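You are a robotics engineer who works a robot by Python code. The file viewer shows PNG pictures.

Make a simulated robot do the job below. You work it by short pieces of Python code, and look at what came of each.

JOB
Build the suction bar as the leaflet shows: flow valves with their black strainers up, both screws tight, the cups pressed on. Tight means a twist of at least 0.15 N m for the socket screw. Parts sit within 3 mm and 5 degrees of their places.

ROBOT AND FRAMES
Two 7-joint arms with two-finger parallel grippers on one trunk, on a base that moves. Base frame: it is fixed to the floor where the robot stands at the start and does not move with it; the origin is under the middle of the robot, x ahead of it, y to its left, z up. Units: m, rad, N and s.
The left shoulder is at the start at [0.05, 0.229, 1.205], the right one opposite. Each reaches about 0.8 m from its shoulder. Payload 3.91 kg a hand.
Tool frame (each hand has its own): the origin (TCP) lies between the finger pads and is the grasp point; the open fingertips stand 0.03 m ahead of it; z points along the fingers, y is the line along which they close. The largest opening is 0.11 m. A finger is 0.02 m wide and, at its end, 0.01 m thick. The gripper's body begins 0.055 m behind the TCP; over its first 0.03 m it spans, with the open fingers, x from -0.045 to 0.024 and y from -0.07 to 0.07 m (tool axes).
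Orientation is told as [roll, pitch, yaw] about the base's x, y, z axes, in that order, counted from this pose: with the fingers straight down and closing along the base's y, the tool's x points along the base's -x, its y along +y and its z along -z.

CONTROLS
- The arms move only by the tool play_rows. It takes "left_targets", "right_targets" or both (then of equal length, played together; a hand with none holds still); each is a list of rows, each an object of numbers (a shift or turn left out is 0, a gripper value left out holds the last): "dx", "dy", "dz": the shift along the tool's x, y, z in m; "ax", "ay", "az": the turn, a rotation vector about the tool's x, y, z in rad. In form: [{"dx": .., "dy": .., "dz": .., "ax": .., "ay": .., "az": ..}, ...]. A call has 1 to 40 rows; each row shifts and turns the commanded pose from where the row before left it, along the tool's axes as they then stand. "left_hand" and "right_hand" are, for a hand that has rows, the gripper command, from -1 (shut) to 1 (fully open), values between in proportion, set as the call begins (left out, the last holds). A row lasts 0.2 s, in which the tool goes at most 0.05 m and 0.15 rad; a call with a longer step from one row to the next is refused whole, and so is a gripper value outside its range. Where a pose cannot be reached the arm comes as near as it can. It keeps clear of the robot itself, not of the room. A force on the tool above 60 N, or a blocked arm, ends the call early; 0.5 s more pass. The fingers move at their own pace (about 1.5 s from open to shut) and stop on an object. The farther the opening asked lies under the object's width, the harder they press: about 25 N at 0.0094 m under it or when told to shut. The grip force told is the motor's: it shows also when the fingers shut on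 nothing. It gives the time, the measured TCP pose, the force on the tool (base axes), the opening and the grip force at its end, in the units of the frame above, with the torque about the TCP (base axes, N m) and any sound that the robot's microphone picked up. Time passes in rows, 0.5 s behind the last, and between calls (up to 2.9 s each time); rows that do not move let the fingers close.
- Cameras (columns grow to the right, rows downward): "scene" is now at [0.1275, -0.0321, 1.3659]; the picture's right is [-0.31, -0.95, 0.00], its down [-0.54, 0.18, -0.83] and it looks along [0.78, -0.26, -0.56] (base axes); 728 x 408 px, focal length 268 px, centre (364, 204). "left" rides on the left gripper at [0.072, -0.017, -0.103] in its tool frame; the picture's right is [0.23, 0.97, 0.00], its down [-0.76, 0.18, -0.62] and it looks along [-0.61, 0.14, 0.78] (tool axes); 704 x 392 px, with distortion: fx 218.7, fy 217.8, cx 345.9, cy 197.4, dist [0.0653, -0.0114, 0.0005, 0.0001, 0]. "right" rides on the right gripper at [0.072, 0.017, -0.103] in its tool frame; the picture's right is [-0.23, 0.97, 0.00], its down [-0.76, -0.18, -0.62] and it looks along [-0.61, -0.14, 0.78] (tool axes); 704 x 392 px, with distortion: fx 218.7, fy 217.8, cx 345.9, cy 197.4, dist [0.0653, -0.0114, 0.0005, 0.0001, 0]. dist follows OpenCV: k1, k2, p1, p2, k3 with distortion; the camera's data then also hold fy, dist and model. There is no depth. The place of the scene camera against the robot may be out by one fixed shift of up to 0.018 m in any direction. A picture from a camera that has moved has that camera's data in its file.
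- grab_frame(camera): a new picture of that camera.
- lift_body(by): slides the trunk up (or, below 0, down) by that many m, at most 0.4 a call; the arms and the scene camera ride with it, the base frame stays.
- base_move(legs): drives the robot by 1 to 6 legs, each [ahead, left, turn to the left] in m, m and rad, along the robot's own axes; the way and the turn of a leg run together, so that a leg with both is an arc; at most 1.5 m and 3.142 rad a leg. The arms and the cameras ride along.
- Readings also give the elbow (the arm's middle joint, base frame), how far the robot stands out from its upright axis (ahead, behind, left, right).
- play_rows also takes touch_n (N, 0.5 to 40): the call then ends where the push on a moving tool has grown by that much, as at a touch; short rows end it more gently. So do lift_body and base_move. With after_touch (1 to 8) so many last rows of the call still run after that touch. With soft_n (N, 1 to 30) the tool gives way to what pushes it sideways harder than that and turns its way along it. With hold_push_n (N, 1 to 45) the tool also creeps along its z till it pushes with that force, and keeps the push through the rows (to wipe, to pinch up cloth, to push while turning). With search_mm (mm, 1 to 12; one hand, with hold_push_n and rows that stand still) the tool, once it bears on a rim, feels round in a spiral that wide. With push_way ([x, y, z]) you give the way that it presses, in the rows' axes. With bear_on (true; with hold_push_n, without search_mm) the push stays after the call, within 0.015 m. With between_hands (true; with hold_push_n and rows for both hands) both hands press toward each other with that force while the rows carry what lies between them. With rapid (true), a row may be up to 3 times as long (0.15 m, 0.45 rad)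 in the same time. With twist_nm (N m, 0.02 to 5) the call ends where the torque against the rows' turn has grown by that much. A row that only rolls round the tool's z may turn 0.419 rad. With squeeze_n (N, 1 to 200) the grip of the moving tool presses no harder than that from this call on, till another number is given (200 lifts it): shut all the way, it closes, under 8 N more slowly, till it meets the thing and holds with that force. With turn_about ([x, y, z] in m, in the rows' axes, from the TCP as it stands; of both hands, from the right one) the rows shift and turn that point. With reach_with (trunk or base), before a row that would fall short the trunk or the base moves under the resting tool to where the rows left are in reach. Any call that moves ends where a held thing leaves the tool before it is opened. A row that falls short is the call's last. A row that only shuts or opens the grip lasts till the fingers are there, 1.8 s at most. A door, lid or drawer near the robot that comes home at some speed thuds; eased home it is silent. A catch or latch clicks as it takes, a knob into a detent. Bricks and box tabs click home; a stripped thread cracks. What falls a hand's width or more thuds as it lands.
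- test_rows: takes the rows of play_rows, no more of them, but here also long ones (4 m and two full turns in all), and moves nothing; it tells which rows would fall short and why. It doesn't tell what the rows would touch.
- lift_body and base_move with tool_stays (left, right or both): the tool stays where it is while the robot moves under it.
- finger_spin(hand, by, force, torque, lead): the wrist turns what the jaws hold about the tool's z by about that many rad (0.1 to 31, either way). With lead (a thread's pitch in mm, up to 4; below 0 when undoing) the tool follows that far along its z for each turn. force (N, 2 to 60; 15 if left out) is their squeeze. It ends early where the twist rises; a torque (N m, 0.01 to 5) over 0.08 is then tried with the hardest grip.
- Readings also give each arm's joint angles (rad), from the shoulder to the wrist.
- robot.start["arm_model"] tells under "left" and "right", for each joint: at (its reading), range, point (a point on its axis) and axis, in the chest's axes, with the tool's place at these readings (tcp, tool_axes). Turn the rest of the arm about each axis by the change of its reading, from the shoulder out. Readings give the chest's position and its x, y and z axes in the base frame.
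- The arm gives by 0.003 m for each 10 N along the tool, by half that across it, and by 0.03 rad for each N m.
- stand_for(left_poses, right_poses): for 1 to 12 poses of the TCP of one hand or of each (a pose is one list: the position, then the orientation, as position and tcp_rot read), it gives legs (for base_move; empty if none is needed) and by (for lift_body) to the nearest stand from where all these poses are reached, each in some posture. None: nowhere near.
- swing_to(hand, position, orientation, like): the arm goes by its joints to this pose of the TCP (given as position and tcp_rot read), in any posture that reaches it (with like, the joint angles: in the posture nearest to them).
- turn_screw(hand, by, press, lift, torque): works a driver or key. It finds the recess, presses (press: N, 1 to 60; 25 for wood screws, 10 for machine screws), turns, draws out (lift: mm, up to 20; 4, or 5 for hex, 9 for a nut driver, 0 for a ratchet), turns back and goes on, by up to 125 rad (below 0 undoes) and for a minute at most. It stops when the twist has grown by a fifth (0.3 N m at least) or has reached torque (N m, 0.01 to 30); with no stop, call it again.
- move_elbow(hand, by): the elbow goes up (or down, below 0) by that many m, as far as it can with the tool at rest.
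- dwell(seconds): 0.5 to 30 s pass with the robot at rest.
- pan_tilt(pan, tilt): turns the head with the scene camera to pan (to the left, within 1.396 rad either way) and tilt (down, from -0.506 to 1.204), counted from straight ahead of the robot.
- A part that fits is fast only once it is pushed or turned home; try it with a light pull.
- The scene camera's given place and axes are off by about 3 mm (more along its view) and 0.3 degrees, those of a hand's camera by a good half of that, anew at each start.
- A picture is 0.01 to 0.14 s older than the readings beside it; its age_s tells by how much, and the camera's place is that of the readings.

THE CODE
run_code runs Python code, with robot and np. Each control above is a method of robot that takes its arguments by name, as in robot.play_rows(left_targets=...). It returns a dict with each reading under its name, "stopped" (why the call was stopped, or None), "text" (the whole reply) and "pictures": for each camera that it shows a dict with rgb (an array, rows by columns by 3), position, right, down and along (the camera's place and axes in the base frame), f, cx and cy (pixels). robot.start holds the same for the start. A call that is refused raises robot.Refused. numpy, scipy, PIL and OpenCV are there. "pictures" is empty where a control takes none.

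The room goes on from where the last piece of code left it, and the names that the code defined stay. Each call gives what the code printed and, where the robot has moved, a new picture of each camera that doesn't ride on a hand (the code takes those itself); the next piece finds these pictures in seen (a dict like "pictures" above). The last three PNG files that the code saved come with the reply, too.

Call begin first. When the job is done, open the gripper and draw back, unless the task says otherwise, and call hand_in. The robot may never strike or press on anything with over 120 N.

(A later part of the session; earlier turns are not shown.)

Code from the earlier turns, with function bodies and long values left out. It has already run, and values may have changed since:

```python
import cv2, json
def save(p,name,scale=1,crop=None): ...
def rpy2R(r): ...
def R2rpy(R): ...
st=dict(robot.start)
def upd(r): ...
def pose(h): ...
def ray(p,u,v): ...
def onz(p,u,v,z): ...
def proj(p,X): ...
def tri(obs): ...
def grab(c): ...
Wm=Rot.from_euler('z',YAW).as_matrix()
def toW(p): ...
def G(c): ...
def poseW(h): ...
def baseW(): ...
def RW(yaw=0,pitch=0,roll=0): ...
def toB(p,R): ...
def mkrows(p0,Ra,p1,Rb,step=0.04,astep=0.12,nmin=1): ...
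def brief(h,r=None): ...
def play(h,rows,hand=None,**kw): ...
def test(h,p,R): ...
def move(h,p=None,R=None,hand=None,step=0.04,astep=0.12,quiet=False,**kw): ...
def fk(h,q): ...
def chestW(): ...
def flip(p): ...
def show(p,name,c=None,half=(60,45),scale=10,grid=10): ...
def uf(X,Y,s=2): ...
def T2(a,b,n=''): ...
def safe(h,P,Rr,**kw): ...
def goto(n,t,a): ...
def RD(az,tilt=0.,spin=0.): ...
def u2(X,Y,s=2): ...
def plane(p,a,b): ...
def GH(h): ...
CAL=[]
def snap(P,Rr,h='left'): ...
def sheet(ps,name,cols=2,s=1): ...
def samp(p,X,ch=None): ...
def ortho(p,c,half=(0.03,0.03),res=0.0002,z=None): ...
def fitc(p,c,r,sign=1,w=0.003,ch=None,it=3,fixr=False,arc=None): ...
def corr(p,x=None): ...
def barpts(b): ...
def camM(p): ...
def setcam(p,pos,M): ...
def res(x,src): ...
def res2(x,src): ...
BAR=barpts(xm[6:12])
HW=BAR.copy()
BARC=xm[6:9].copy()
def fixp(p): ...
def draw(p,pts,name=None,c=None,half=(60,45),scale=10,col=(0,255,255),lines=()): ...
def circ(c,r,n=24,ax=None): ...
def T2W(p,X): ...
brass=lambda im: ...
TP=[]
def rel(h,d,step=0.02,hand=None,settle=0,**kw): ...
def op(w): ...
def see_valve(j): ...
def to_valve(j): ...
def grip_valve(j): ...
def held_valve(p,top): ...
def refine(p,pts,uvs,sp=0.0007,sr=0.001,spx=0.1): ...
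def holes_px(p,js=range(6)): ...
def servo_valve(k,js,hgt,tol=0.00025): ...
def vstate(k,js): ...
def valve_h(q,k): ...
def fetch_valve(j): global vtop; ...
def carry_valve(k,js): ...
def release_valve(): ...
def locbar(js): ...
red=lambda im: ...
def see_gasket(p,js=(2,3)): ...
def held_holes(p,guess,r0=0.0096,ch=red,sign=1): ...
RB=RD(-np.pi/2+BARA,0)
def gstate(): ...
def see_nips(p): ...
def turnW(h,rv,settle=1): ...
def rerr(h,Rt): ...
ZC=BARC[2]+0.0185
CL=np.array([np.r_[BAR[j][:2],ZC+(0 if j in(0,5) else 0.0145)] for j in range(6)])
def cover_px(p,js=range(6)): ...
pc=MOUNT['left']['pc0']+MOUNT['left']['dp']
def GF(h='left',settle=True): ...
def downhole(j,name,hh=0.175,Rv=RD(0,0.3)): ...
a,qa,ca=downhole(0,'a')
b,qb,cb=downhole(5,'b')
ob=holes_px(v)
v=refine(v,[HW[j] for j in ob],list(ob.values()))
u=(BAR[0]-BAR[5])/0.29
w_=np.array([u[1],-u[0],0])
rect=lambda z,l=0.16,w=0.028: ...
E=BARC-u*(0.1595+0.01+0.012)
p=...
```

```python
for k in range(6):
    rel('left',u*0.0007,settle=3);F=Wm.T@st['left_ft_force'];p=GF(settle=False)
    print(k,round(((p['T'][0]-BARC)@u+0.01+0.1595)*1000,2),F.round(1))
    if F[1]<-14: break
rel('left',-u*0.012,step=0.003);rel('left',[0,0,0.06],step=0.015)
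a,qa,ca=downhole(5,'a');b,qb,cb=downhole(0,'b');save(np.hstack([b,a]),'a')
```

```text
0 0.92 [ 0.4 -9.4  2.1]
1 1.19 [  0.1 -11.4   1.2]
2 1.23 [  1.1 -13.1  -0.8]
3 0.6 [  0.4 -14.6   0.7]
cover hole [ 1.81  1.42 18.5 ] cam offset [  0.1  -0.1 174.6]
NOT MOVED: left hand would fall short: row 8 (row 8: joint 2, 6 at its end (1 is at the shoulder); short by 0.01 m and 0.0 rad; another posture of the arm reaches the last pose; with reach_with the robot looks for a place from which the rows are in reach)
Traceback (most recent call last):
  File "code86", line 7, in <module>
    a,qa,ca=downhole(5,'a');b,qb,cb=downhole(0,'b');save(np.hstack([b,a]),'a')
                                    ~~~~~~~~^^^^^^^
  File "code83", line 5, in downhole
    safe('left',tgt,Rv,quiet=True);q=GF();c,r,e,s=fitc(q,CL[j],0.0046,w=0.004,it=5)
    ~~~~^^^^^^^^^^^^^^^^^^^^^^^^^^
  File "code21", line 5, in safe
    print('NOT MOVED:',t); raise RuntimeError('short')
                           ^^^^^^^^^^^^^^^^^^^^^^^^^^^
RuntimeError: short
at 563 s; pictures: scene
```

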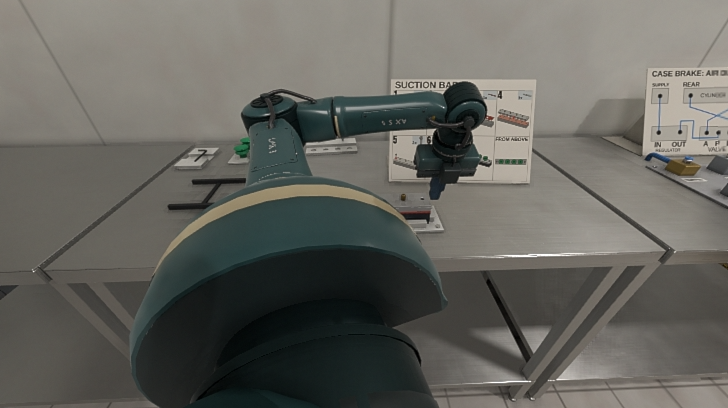

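```python
def square(s,sq=18):
    E=BARC+u*s
    safe('left',np.r_[E[:2],1.04],RB,hand=op(0.075),quiet=True);play('left',[{}]*4)
    safe('left',np.r_[E[:2],1.0],RB,quiet=True)
    p=GF();rel('left',np.r_[(E-p['T'][0])[:2],0])
    rel('left',[0,0,0.9645-p['T'][0][2]],step=0.003,touch_n=4);brief('left')
    play('left',[{}]*10,hand=-1,squeeze_n=sq);brief('left')
    play('left',[{}]*3,hand=op(0.075));rel('left',[0,0,0.07],step=0.015)
goto(0.06,0.0,-1.35)
square(-0.13);square(0.13);square(-0.13)
b,qb,cb=downhole(0,'b');a,qa,ca=downhole(5,'a');save(np.hstack([b,a]),'a')
```

```text
base [ 0.0588  0.0009 -1.345 ] None 564.7
left p [ 0.6817 -0.2619  0.9648] rpy [ 0.    -0.006  1.56 ] F [ 0.2 -0.8  0.4] M [0.01 0.01 0.02] open 0.075 grip 0.0 | stop: None
left p [ 0.6813 -0.2619  0.9648] rpy [-0.005 -0.004  1.56 ] F [ 0.7 -0.7 -0.1] M [ 0.    0.02 -0.04] open 0.0562 grip 15.2 | stop: None
left p [ 0.6861 -0.0033  0.9639] rpy [0.006 0.004 1.562] F [ 0.1 -0.4 -0.4] M [-0.01 -0.03 -0.01] open 0.0749 grip 0.1 | stop: None
left p [ 0.6857 -0.0033  0.964 ] rpy [0.006 0.004 1.562] F [-1.7  0.2 -0.1] M [-0.03 -0.08  0.01] open 0.0561 grip 15.0 | stop: None
left p [ 0.682  -0.2632  0.9649] rpy [-0.001 -0.004  1.562] F [-0.  -0.4 -0.3] M [-0.01 -0.04  0.03] open 0.075 grip 0.0 | stop: None
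left p [ 0.6822 -0.2632  0.9648] rpy [-0.001 -0.004  1.564] F [ 0.6 -0.3 -0.5] M [0.02 0.02 0.05] open 0.0559 grip 15.3 | stop: None
cover hole [ 0.16  1.72 18.5 ] cam offset [  0.3  -0.  174.7]
cover hole [ 0.66  1.03 18.5 ] cam offset [  0.7   0.3 174.3]
at 613 s; pictures: scene, a.png
```

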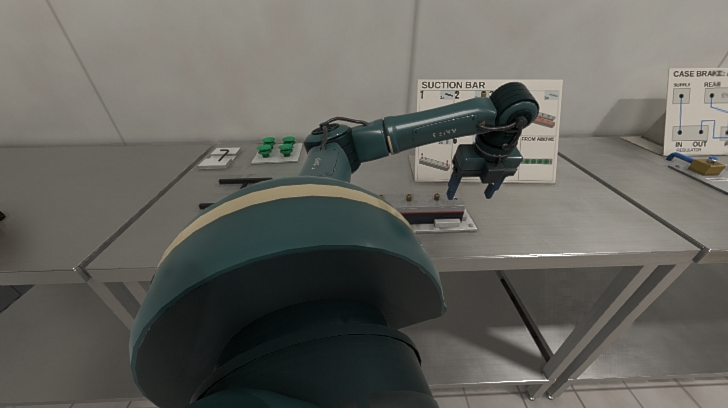

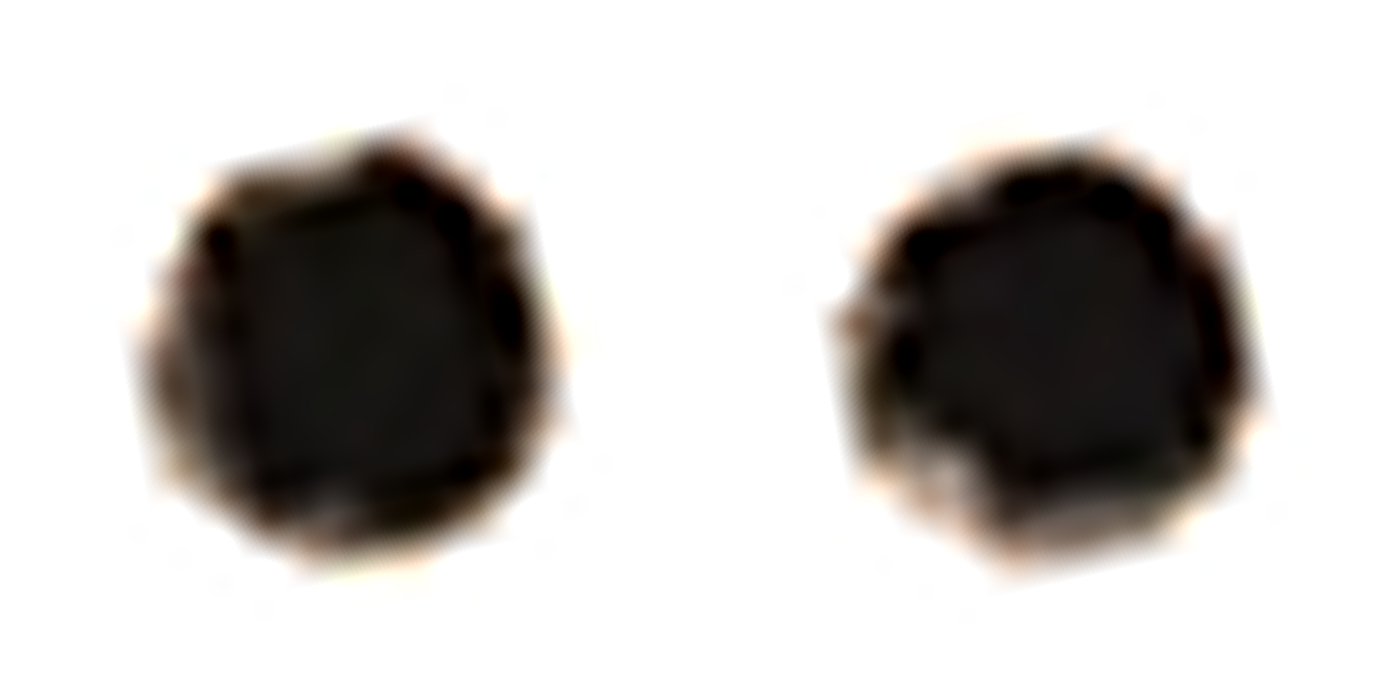

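```python
CL[:,0]+=0.0004;CL[:,1]+=0.0013
RS=RD(0,0.55)
safe('left',[0.72,-0.1,1.05],RS,hand=op(0.03))
goto(0.22,-0.04,-1.35);goto(0.246,-0.04,-1.35)
SV=[]
for P,Rr in(([1.08,-0.03,0.975],RD(0,0.95)),([1.13,-0.03,0.99],RS),([1.12,0.05,0.985],RD(-0.7,0.9)),([1.12,-0.11,0.99],RD(0.4,0.8))):
    safe('left',P,Rr,quiet=True);SV.append(GF());print(st['left_joint angles'],Wm.T@st['left_elbow'])
def crop(p,c,half=20,s=10):
    uv=proj(p,c)[0];x0,y0=int(uv[0])-half,int(uv[1])-half
    im=cv2.copyMakeBorder(np.asarray(p['rgb']).astype(np.uint8),60,60,60,60,cv2.BORDER_CONSTANT)
    return cv2.resize(im[y0+60:y0+60+2*half,x0+60:x0+60+2*half],None,fx=s,fy=s,interpolation=cv2.INTER_CUBIC),x0,y0
def cropl(p,c,lines,half=20,s=9):
    cr,x0,y0=crop(p,c,half,s);f=lambda uv:(int(round((uv[0]-x0+.5)*s-.5)),int(round((uv[1]-y0+.5)*s-.5)))
    for ln_ in lines:
        uv=proj(p,np.array(ln_))
        for a,b in zip(uv[:-1],uv[1:]): cv2.line(cr,f(a),f(b),(0,255,255),1)
    return cr
sheet([cropl(v,TP[j]-[0,0,0.008],[circ(TP[j]-[0,0,0.001],0.0065),circ(TP[j]-[0,0,0.008],0.0065),circ(np.r_[TP[j][:2],0.921],0.004)],22,8) for j in(4,5) for v in SV],'a',4)
```

```text
left p [ 0.7209 -0.0999  1.0487] rpy [ 0.004  0.542 -3.141] F [ 0.   1.1 -0.9] M [ 0.    0.   -0.01] open 0.0324 grip 0.0 | stop: None
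base [ 0.2194 -0.0442 -1.341 ] None 617.0
base [ 0.2523 -0.0381 -1.342 ] None 618.1
[1.086, 2.122, -1.597, 1.641, -2.464, 0.702, 1.564] [0.7224 0.1555 1.2145]
[0.976, 1.887, -1.295, 1.033, -1.583, 0.948, 0.621] [0.7605 0.0928 1.1918]
[1.714, 2.164, -1.712, 0.981, -1.026, 0.78, -0.803] [0.7099 0.1772 1.1235]
[0.749, 1.705, -1.0, 1.183, -2.201, 1.194, 1.477] [0.7814 0.0407 1.173 ]
at 627 s; pictures: scene, a.png
```

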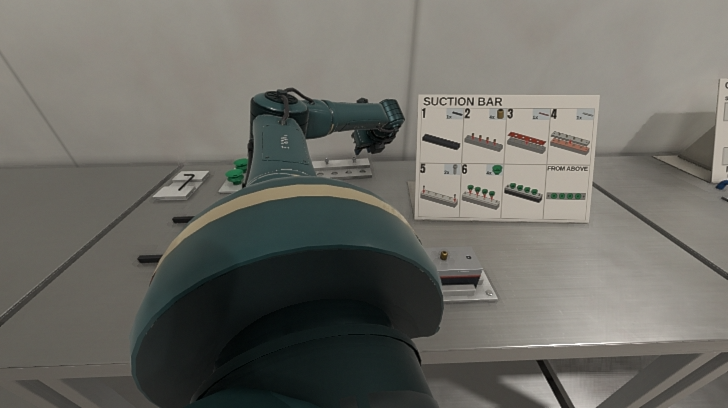

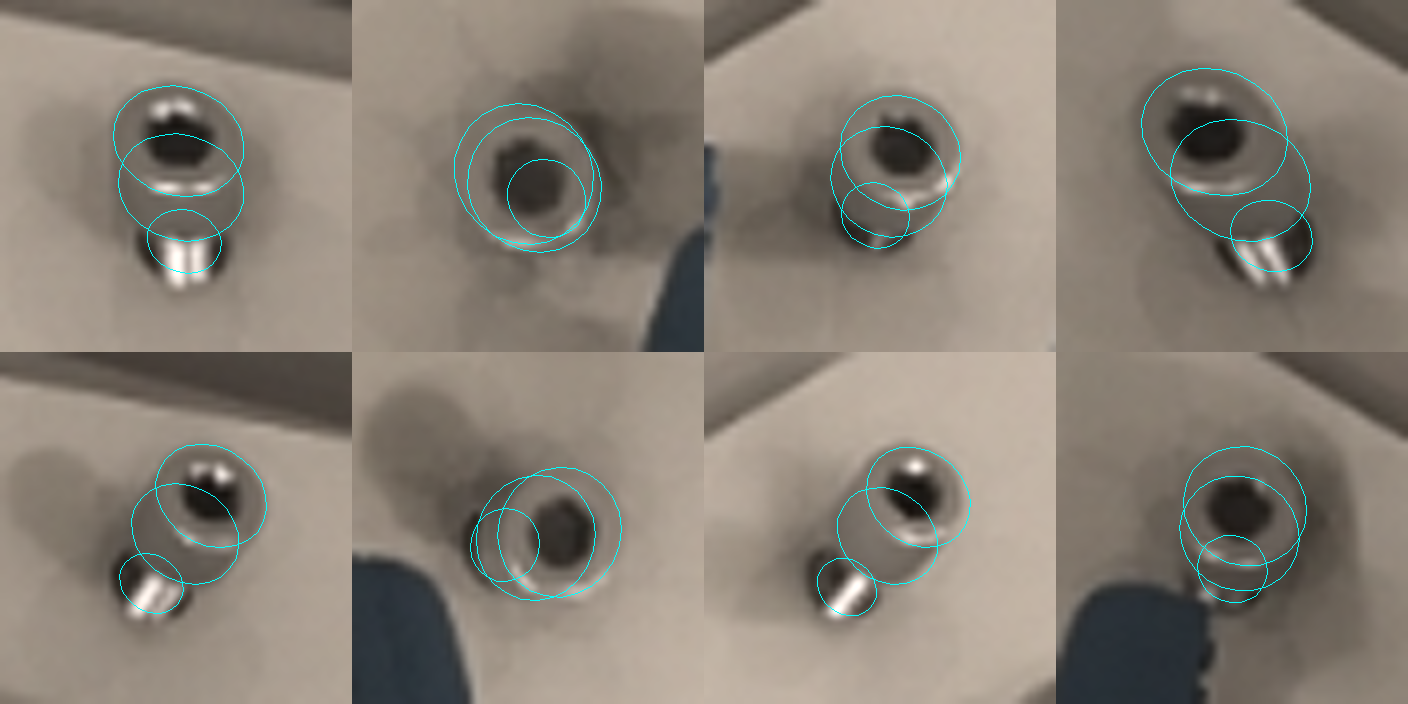

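```python
ZS=0.9385;GS=np.array([-0.002,0,0.0208])
def see_screw(c0,p=None):
    p=GF() if p is None else p
    c,r,e,s=fitc(p,c0,0.0033,w=0.0022,it=4);return p,c,r,e
def to_screw(j):
    tgt=np.r_[TP[j][:2],ZS-0.004]
    safe('left',tgt-RS@GS+[-0.02,0,0.05],RS,hand=op(0.03),quiet=True)
    safe('left',tgt-RS@GS+[0,0,0.02],RS,quiet=True)
    p,c,r,e=see_screw(np.r_[TP[j][:2],ZS]);print('seen',c,round(r,5),round(e,5));assert abs(r-0.0033)<0.0006
    d=c-[0,0,0.004]-T2W(p,GS)[0];rel('left',[d[0],d[1],0]);r_=rel('left',[0,0,d[2]],step=0.003,touch_n=4);brief('left')
    p,c,r,e=see_screw(c);d=c-[0,0,0.004]-T2W(p,GS)[0];print('off',d*1000,round(r,5),'corner z',T2W(p,[-0.01,0,0.03])[0][2])
    return p,c,d
safe('left',[1.1,-0.03,1.0],RS)
p,c,d=to_screw(4);draw(p,[],'a',c,lines=[circ(c,0.0065)]);print(st['left_joint angles'])
```

```text
left p [ 1.1015 -0.0299  1.0014] rpy [-0.003  0.549 -3.139] F [-0.4  0.2  0. ] M [-0.04  0.05 -0.01] open 0.0303 grip 0.1 | stop: None
seen [1.1584 0.0133 0.9385] 0.0035 0.00015
left p [1.149  0.0147 0.9524] rpy [-0.003  0.548 -3.141] F [-0.7 -0.5  0.5] M [-0.01 -0.   -0.04] open 0.0303 grip 0.0 | stop: None
off [-0.2881 -0.4675  1.2215] 0.0036 corner z 0.9212583749123624
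a origin 285 123 scale 10
[0.963, 1.838, -1.503, 0.855, -1.325, 0.78, 0.421]
at 633 s; pictures: scene, a.png
```

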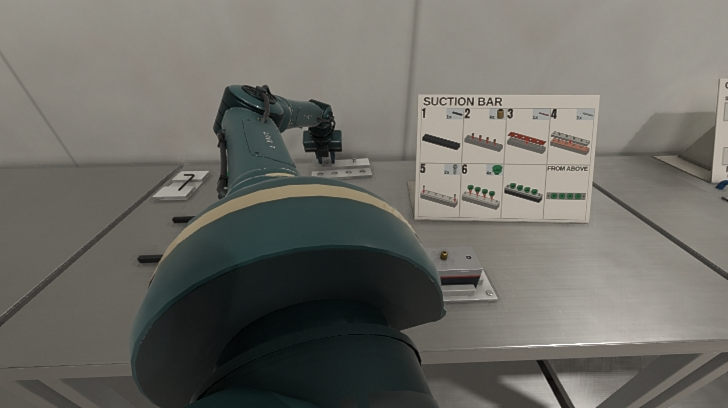

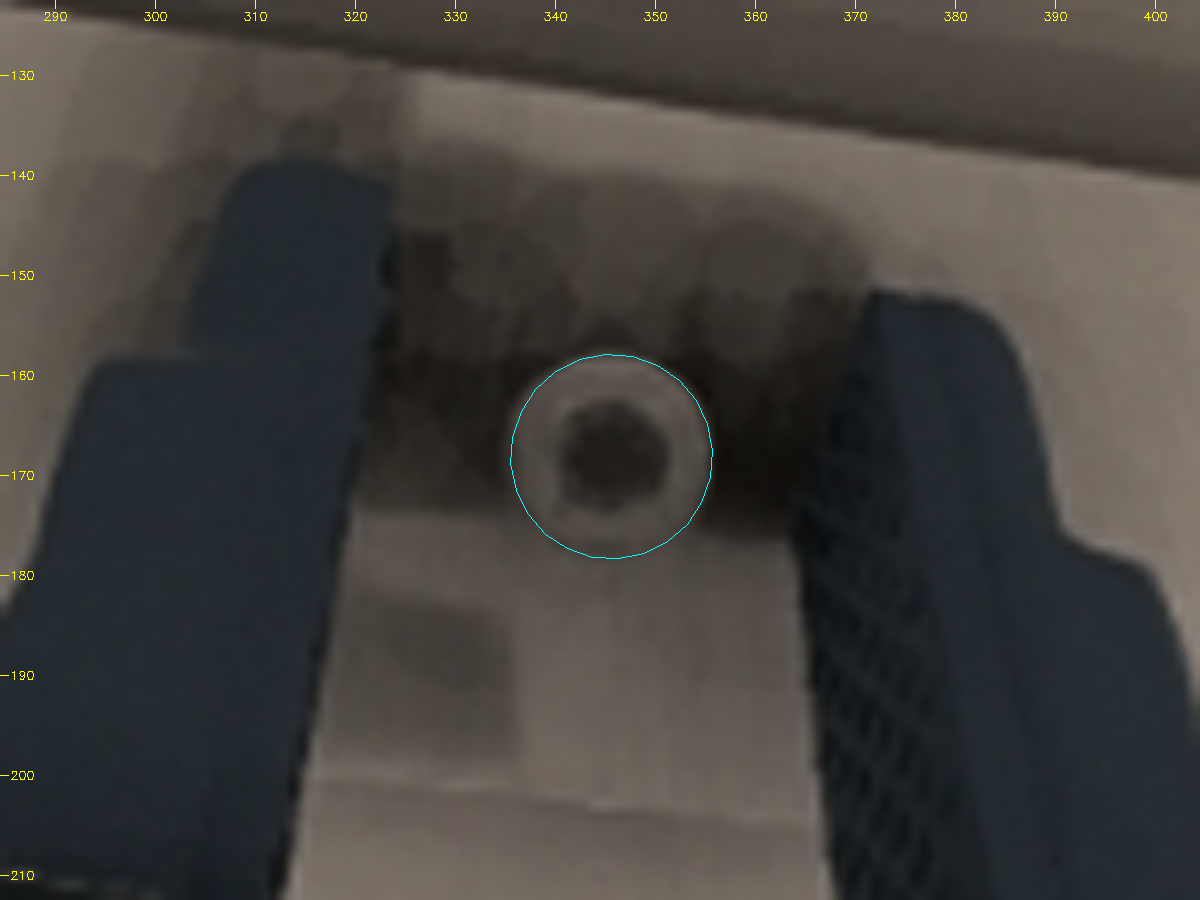

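```python
def held_screw(p,top):
    t,Rt=p['T'];c2,r,e,s=fitc(p,t+Rt@top,0.0034,w=0.002,it=4);return Rt.T@(c2-t),r,e
def grip_screw(c,d):
    global stop,sup
    rel('left',[d[0],d[1],max(0,d[2]*0.7)])
    play('left',[{}]*8,hand=-1,squeeze_n=20);brief('left')
    p,c,r,e=see_screw(c);t,Rt=p['T'];stop=Rt.T@(c-t);sup=Rt.T@[0,0,1.];print('top in tool',stop*1000,round(r,5))
    for k in range(4):
        rel('left',[0,0,0.003],settle=2);print(st['left_opening'],st['left_ft_force']);assert st['left_opening']>0.01
    rel('left',[0,0,0.03],step=0.002,touch_n=5);brief('left');assert st['left_opening']>0.01
    p=GF();stop,r,e=held_screw(p,stop);print(stop*1000,r);return p
p=grip_screw(c,d);show(p,'a',(345,165));show(G('scene'),'b',poseW('left')[0]-[0,0,0.02],(40,30),14)
```

```text
left p [1.1478 0.0146 0.9529] rpy [-0.003  0.548 -3.141] F [-0.3  0.1  0.3] M [-0.   -0.02  0.  ] open 0.0119 grip 19.3 | stop: None
top in tool [ 1.2329 -0.8011 17.6629] 0.00436
0.0119 [0.8, -0.2, -0.2]
0.0119 [0.7, -0.1, -0.1]
0.0119 [0.3, 0.2, -0.5]
0.0119 [-1.1, 0.7, 0.2]
left p [1.1496 0.0136 0.9943] rpy [-0.005  0.548 -3.141] F [ 0.1 -0.2  0.2] M [-0.01 -0.   -0.01] open 0.0119 grip 19.6 | stop: None
[ 1.6016 -0.6379 17.887 ] 0.004703659923409407
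a origin 285 120 scale 10
b origin 285 120 scale 14
at 644 s; pictures: scene, a.png, b.png
```

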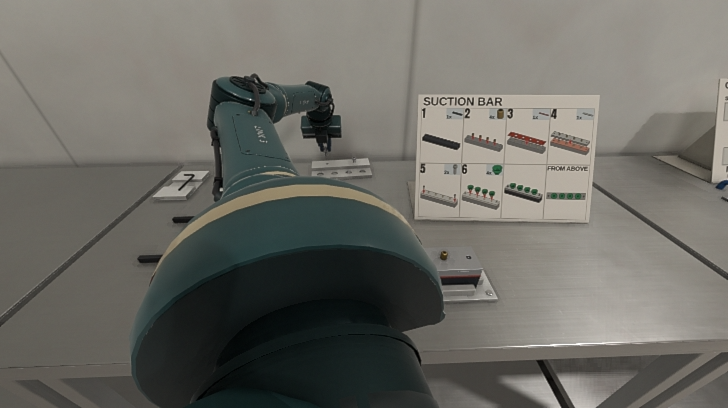

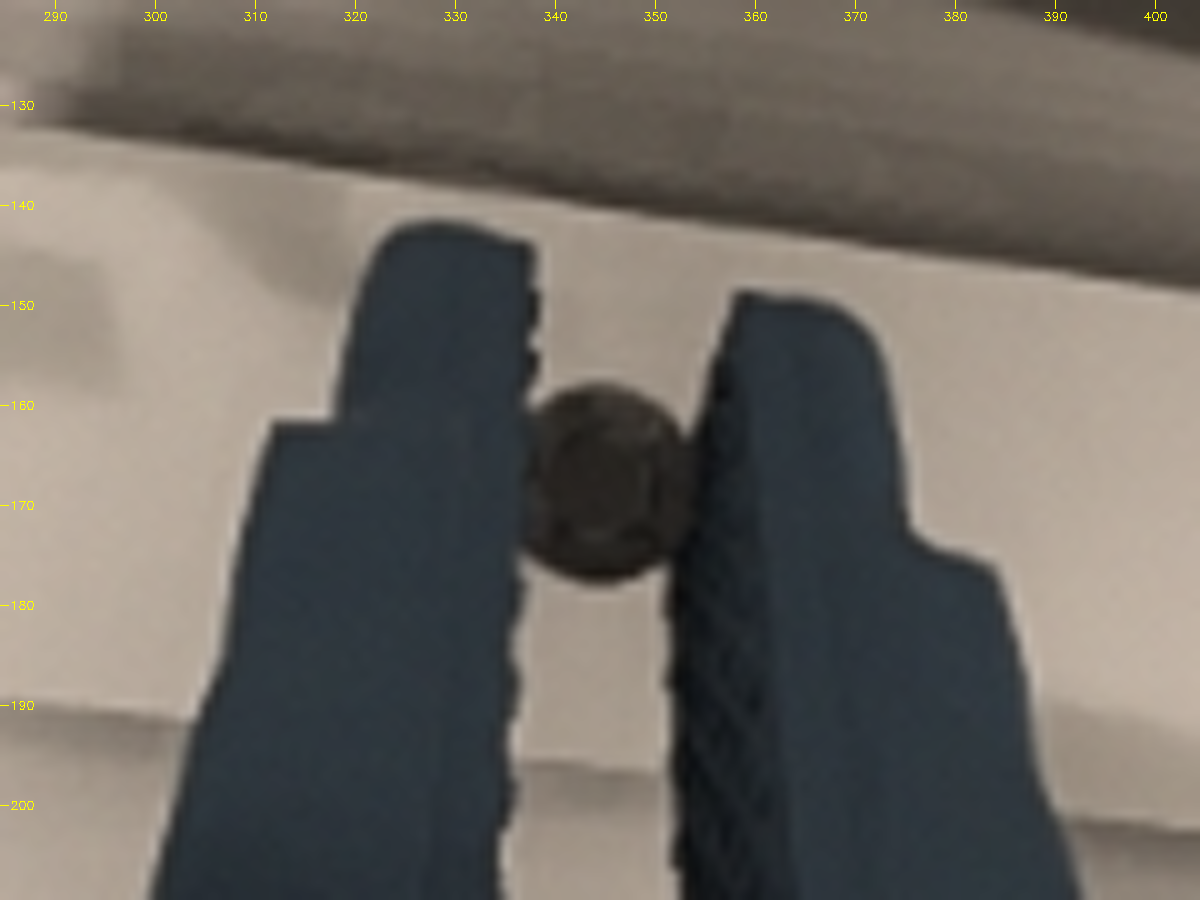

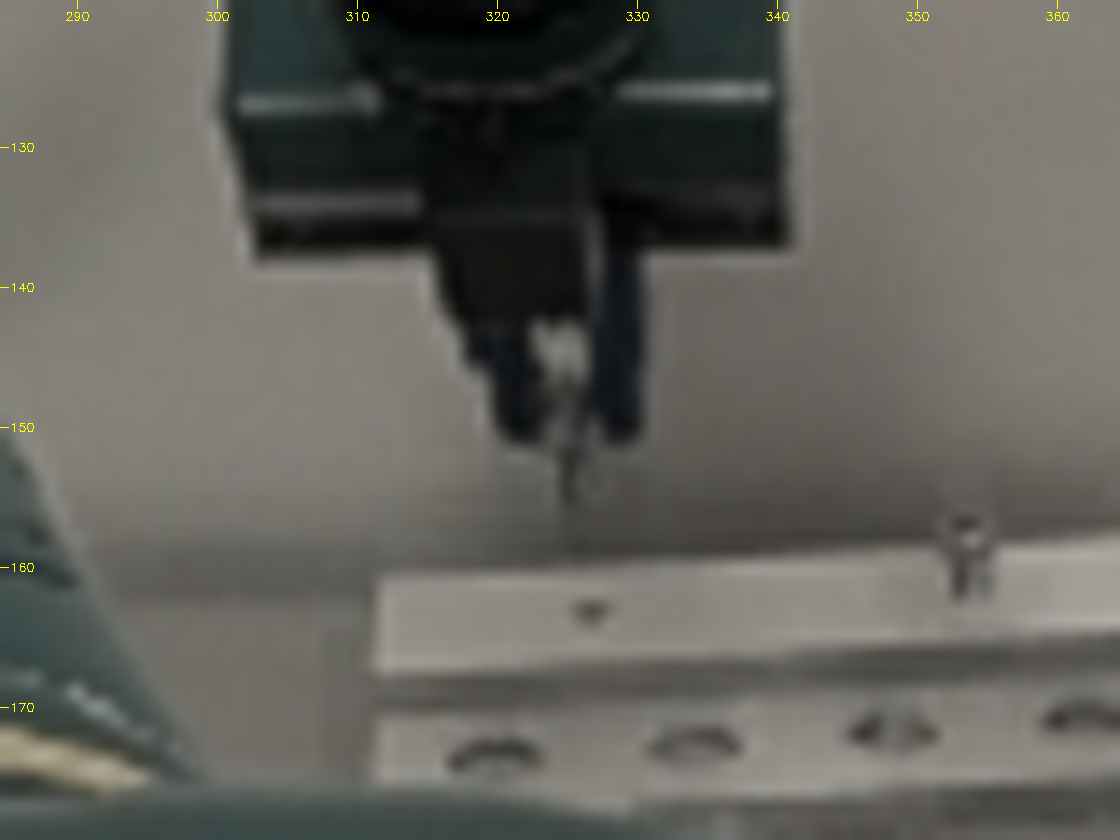

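```python
def head_in_tool(p,uv):
    o_,d_=ray(p,*uv);t,Rt=p['T'];o_=Rt.T@(o_-t);d_=Rt.T@d_
    s=((stop-0.004*sup-o_)@sup)/(d_@sup);return o_+s*d_
shead=head_in_tool(p,(344.8,167.8));print(shead*1000);shead[1]=0
safe('left',[0.92,-0.05,1.04],RS,step=0.01)
goto(0.06,-0.12,-1.35);assert st['left_opening']>0.01
safe('left',CL[5]+[0,0,0.06]-RS@shead,RS,step=0.01)
def loccover(js):
    p=GF();ob=cover_px(p,js)
    q=refine(p,[CL[j] for j in ob],list(ob.values()));q['n']=list(ob);return q
safe('left',CL[5]+[-0.025,0,0.055]-RS@shead,RS,step=0.01)
q=loccover(range(6));print(q['n'],q['shift']*1000,q['err']);save(q,'a',2);print(st['left_joint angles'])
```

```text
[-1.8401  0.3615 20.4719]
left p [ 0.9185 -0.0485  1.0421] rpy [-0.004  0.55   3.135] F [-0.2 -0.2  0.5] M [-0.    0.03  0.03] open 0.0119 grip 19.5 | stop: None
base [ 0.057  -0.1152 -1.346 ] None 651.6
left p [ 0.6722 -0.2774  1.0388] rpy [-0.005  0.548  3.132] F [ 0.1 -0.5 -0.5] M [-0.01 -0.01  0.  ] open 0.0119 grip 19.4 | stop: None
left p [ 0.6475 -0.2766  1.0335] rpy [ 0.007  0.548 -3.136] F [ 0.2  0.6 -0.1] M [ 0.01 -0.02 -0.01] open 0.0119 grip 20.0 | stop: None
[2, 3, 4, 5] [ 0.4829  0.0029 -0.4936 -0.1042  0.0896 -0.8257] 0.06872308474544297
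[0.571, 2.114, -0.721, 2.218, -1.813, 1.311, 1.778]
at 657 s; pictures: scene, a.png
```

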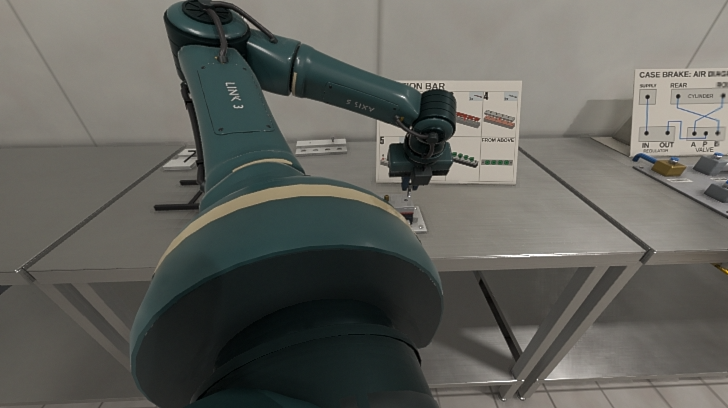

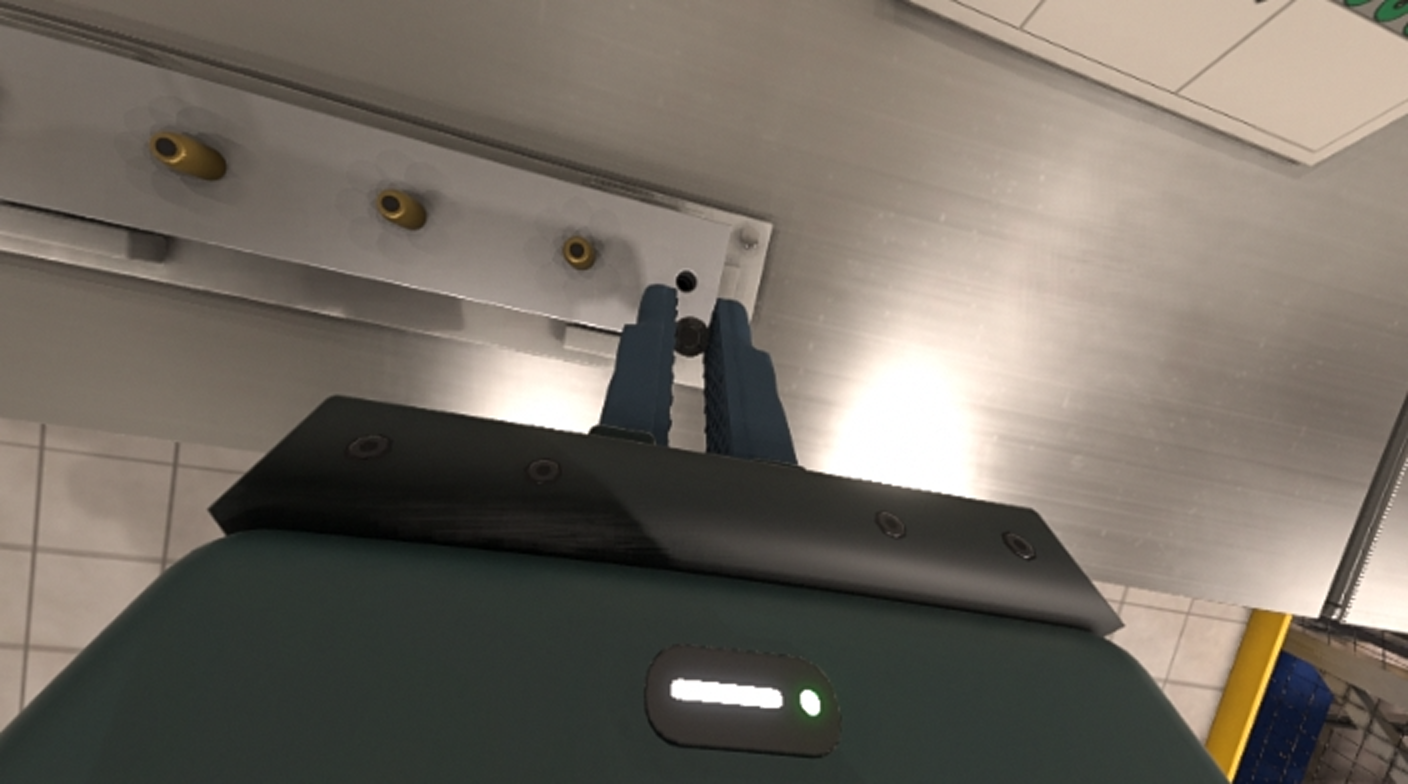

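```python
shead[1]=0.00015
def sstate(j,js,pr=True):
    q=loccover(js);tip=T2W(q,shead-0.030*sup)[0]-CL[j];hd=T2W(q,shead)[0]-CL[j]
    if pr: print(q['n'],'err',round(q['err'],2),'head',(hd*1000).round(2),'tip',(tip*1000).round(2),'F',(Wm.T@st['left_ft_force']).round(1))
    return q,hd,tip
def servo_screw(j,js):
    q,hd,tip=sstate(j,js);rel('left',[-tip[0],-tip[1],0.043-hd[2]],step=0.005)
    for it in range(6):
        q,hd,tip=sstate(j,js)
        if np.hypot(*tip[:2])<0.00028: break
        rel('left',[-tip[0]*0.7,-tip[1]*0.7,0.0010*(-1)**(it+1)])
    return q
q=servo_screw(5,[1,2,3,4])
r=rel('left',[0,0,-0.020],step=0.001,touch_n=3);brief('left');q,hd,tip=sstate(5,[1,2,3,4]);show(q,'a',(345,165))
```

```text
[2, 3, 4] err 0.05 head [-24.45  -0.08  54.45] tip [-24.39  -0.33  24.46] F [-0.4  0.6 -0.2]
[2, 3, 4] err 0.06 head [ 0.19  0.74 43.28] tip [ 0.5   0.48 13.28] F [-0.1 -0.  -0.1]
[2, 3, 4] err 0.31 head [ 0.2  -0.15 42.08] tip [ 0.48 -0.42 12.08] F [ 1.  -0.1 -0.2]
[2, 3, 4] err 0.17 head [-0.78 -0.08 42.96] tip [-0.47 -0.33 12.97] F [-0.1  0.1  0. ]
[2, 3, 4] err 0.09 head [ 0.17  0.83 42.02] tip [ 0.45  0.56 12.03] F [-0.7  0.1 -0.1]
[2, 3, 4] err 0.1 head [-0.38 -0.2  43.06] tip [-0.08 -0.47 13.06] F [-0.8 -0.4 -0.6]
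[2, 3, 4] err 0.09 head [-0.38  0.21 42.3 ] tip [-0.05 -0.06 12.3 ] F [-0.3 -0.3 -0.1]
left p [ 0.6723 -0.2751  1.0012] rpy [ 0.007  0.557 -3.138] F [0.2 0.1 0.7] M [-0.02 -0.01  0.  ] open 0.0119 grip 19.5 | stop: None
[2, 3, 4] err 0.15 head [-0.53  0.21 22.74] tip [-0.22 -0.03 -7.26] F [ 0.2 -0.   0.3]
a origin 285 120 scale 10
at 669 s; pictures: scene, a.png
```

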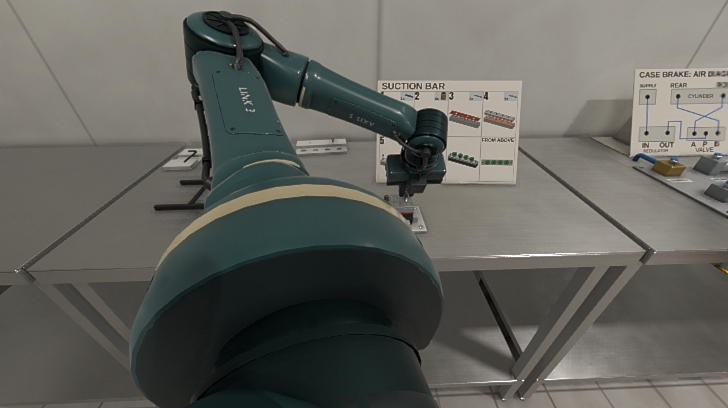

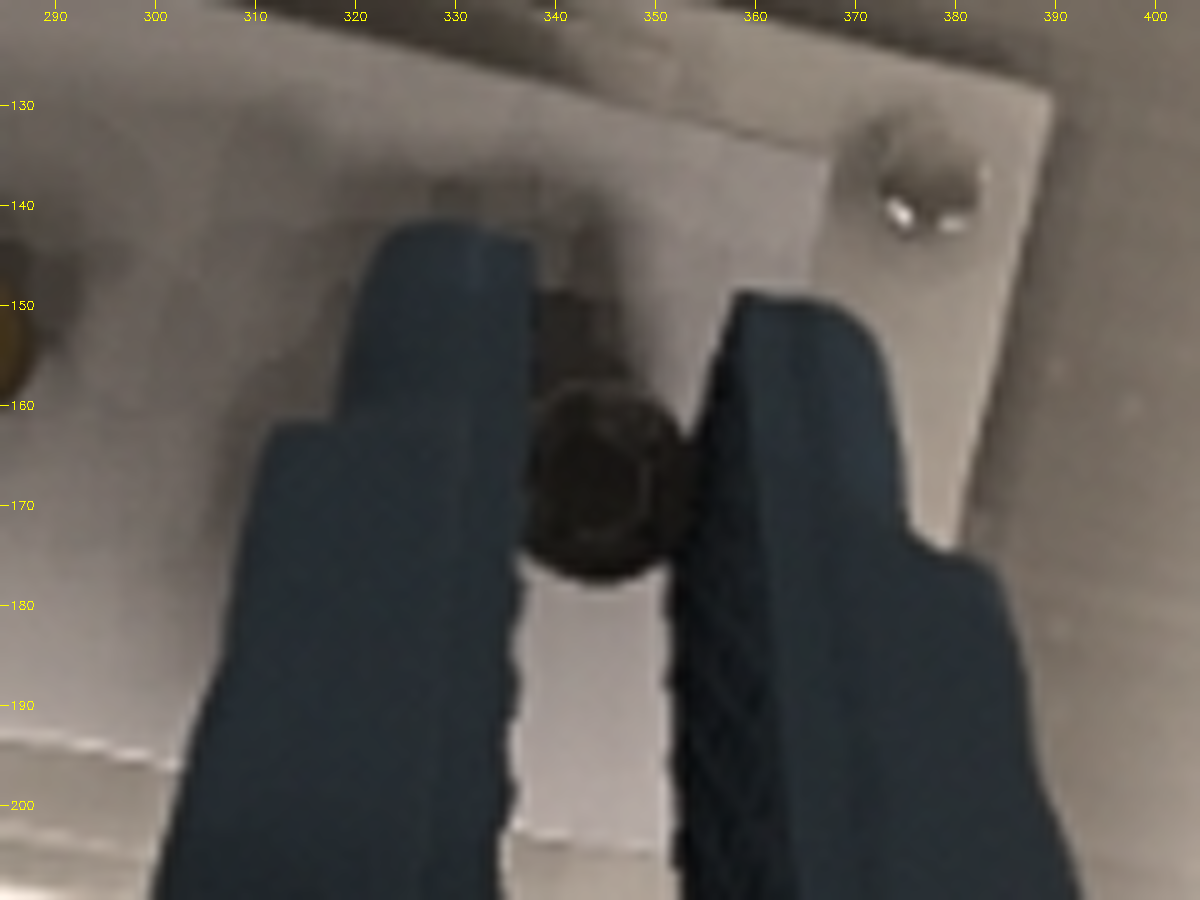

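```python
r=rel('left',[0,0,-0.0085],step=0.001,touch_n=3);brief('left');q,hd,tip=sstate(5,[1,2,3,4]);print('corner',T2W(q,[-0.01,0,0.03])[0][2]-ZC)
show(G('scene'),'b',CL[5],(30,25),16)
```

```text
left p [ 0.6729 -0.2751  0.9944] rpy [ 0.007  0.556 -3.136] F [ 1.  -1.7  0.6] M [0.   0.05 0.02] open 0.0119 grip 19.5 | stop: None
[3, 4] err 0.01 head [-0.5   0.12 14.37] tip [ -0.18  -0.12 -15.63] F [ 0.7 -0.1 -0.5]
corner 0.0019665332946976477
b origin 377 176 scale 16
at 672 s; pictures: scene, b.png
```

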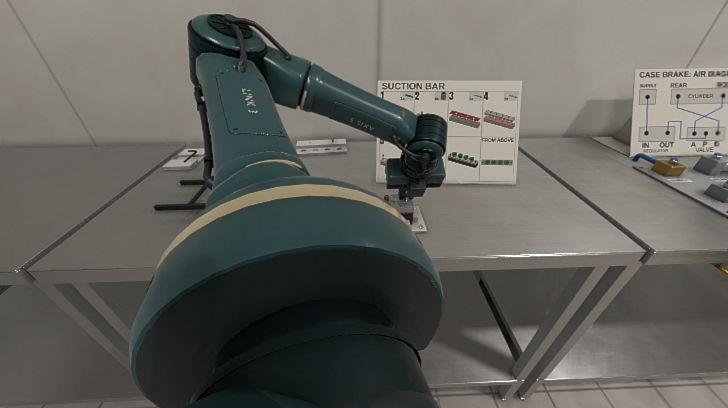

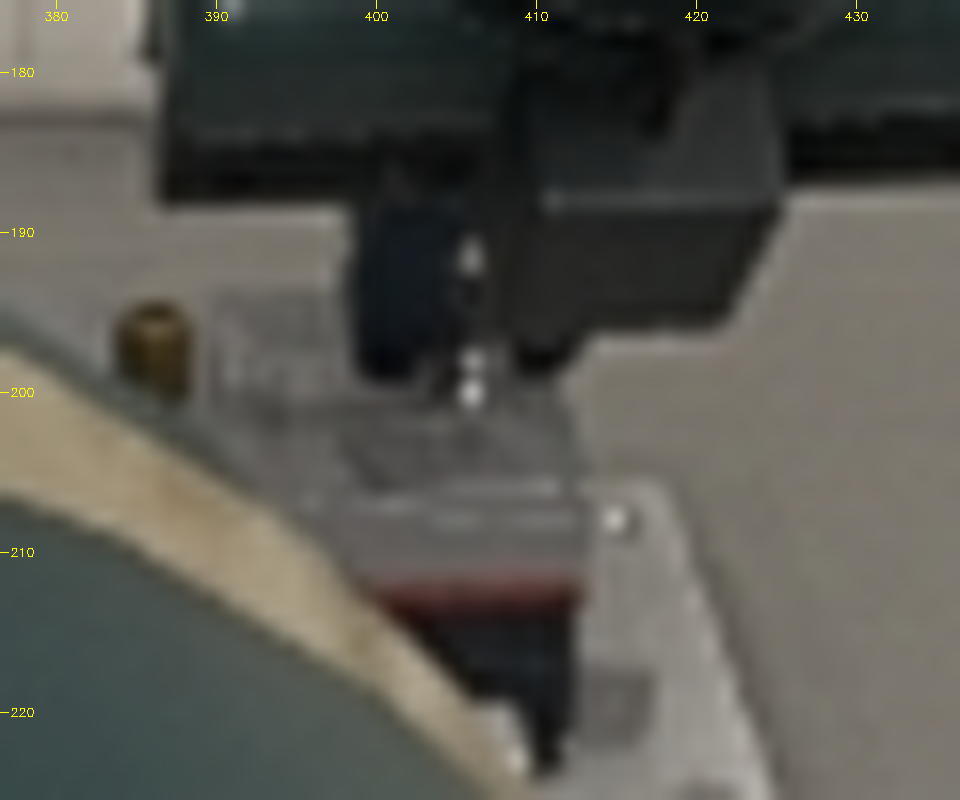

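```python
rel('left',[0,0,-0.001],touch_n=3)
play('left',[{}]*4,hand=op(0.03));brief('left')
rel('left',[0,0,0.03],step=0.008)
def head_views(j,poses):
    vs=[]
    for dP,Rr in poses:
        safe('left',CL[j]+dP,Rr,quiet=True);vs.append(loccover([1,2,3,4]))
    return vs
vs=head_views(5,[([-0.03,0,0.06],RD(0,0.6)),([0.0,0.0,0.075],RD(0,0.0)),([0.0,0.05,0.065],RD(-1.57,0.9))])
def head_overlay(j,vs,hts,name='a'):
    sheet([cropl(v,CL[j]+[0,0,0.006],[circ(CL[j]+[0,0,h-0.0008],0.0065),circ(CL[j]+[0,0,h-0.008],0.0065)],22,8) for h in hts for v in vs],name,len(vs))
head_overlay(5,vs,[0.013,0.016])
```

```text
left p [ 0.6714 -0.2756  0.9927] rpy [ 0.007  0.559 -3.134] F [ 0.6  0.9 -0.1] M [-0.01 -0.04  0.01] open 0.0299 grip 0.0 | stop: None
at 681 s; pictures: scene, a.png
```

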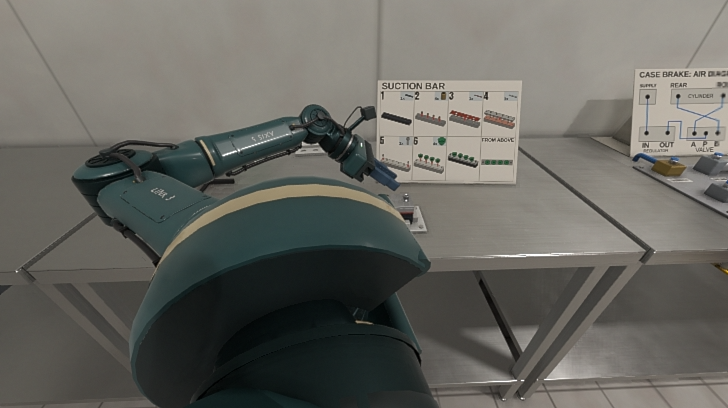

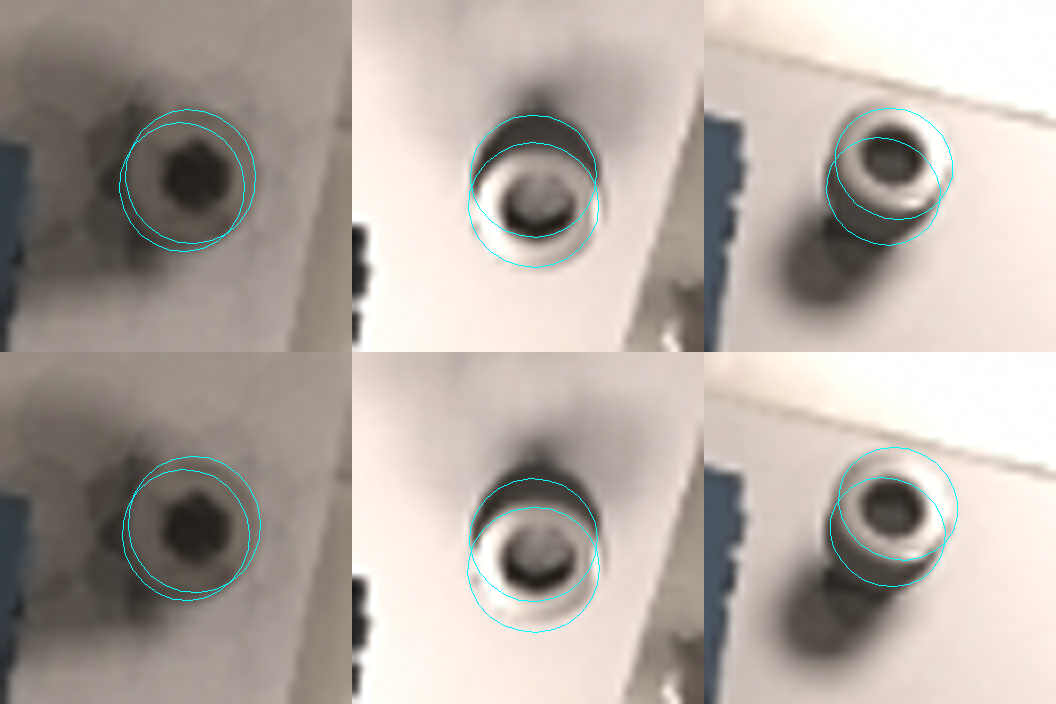

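```python
safe('left',[0.72,-0.15,1.05],RS,hand=op(0.03))
goto(0.22,-0.06,-1.35);goto(0.246,-0.06,-1.35)
safe('left',[1.1,-0.07,1.0],RS)
p,c,d=to_screw(5);draw(p,[],'a',c,lines=[circ(c,0.0065)]);print(st['left_joint angles'])
assert np.linalg.norm(d)<0.0025
p=grip_screw(c,d);show(p,'b',(345,165))
```

```text
left p [ 0.7215 -0.1492  1.0495] rpy [-0.008  0.548  3.132] F [-0.7  0.3 -0.4] M [-0.    0.01  0.  ] open 0.0299 grip 0.0 | stop: None
base [ 0.2208 -0.0581 -1.341 ] None 686.8
base [ 0.2498 -0.0642 -1.346 ] None 688.0
left p [ 1.1009 -0.0694  0.9981] rpy [-0.001  0.542 -3.138] F [0.2 0.6 0.2] M [0.04 0.01 0.02] open 0.0299 grip 0.1 | stop: None
seen [ 1.1647 -0.076   0.9385] 0.00326 0.0001
left p [ 1.1573 -0.0765  0.9552] rpy [0.003 0.55  3.14 ] F [ 0.3 -0.2 -0.7] M [-0.01 -0.    0.02] open 0.0299 grip 0.2 | stop: None
off [-0.2041  0.0663 -1.8813] 0.00364 corner z 0.9243567768873544
a origin 284 122 scale 10
[0.785, 1.726, -1.223, 0.81, -1.461, 0.848, 0.532]
left p [ 1.1574 -0.0763  0.9553] rpy [0.001 0.55  3.138] F [-0.4 -1.  -0.1] M [ 0.   -0.01  0.  ] open 0.0116 grip 20.0 | stop: None
top in tool [-1.5194 -1.4377 18.7744] 0.00356
0.0116 [-0.5, -0.2, 0.9]
0.0116 [-0.3, 0.2, -0.2]
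0.0116 [0.2, 1.0, 0.5]
0.0116 [0.1, 1.0, -0.1]
left p [ 1.154  -0.0758  0.997 ] rpy [0.001 0.55  3.138] F [0.4 0.1 0.5] M [-0.01  0.01  0.01] open 0.0116 grip 20.2 | stop: None
[-1.6179 -1.3087 18.7141] 0.003536823943890371
b origin 285 120 scale 10
at 704 s; pictures: scene, a.png, b.png
```

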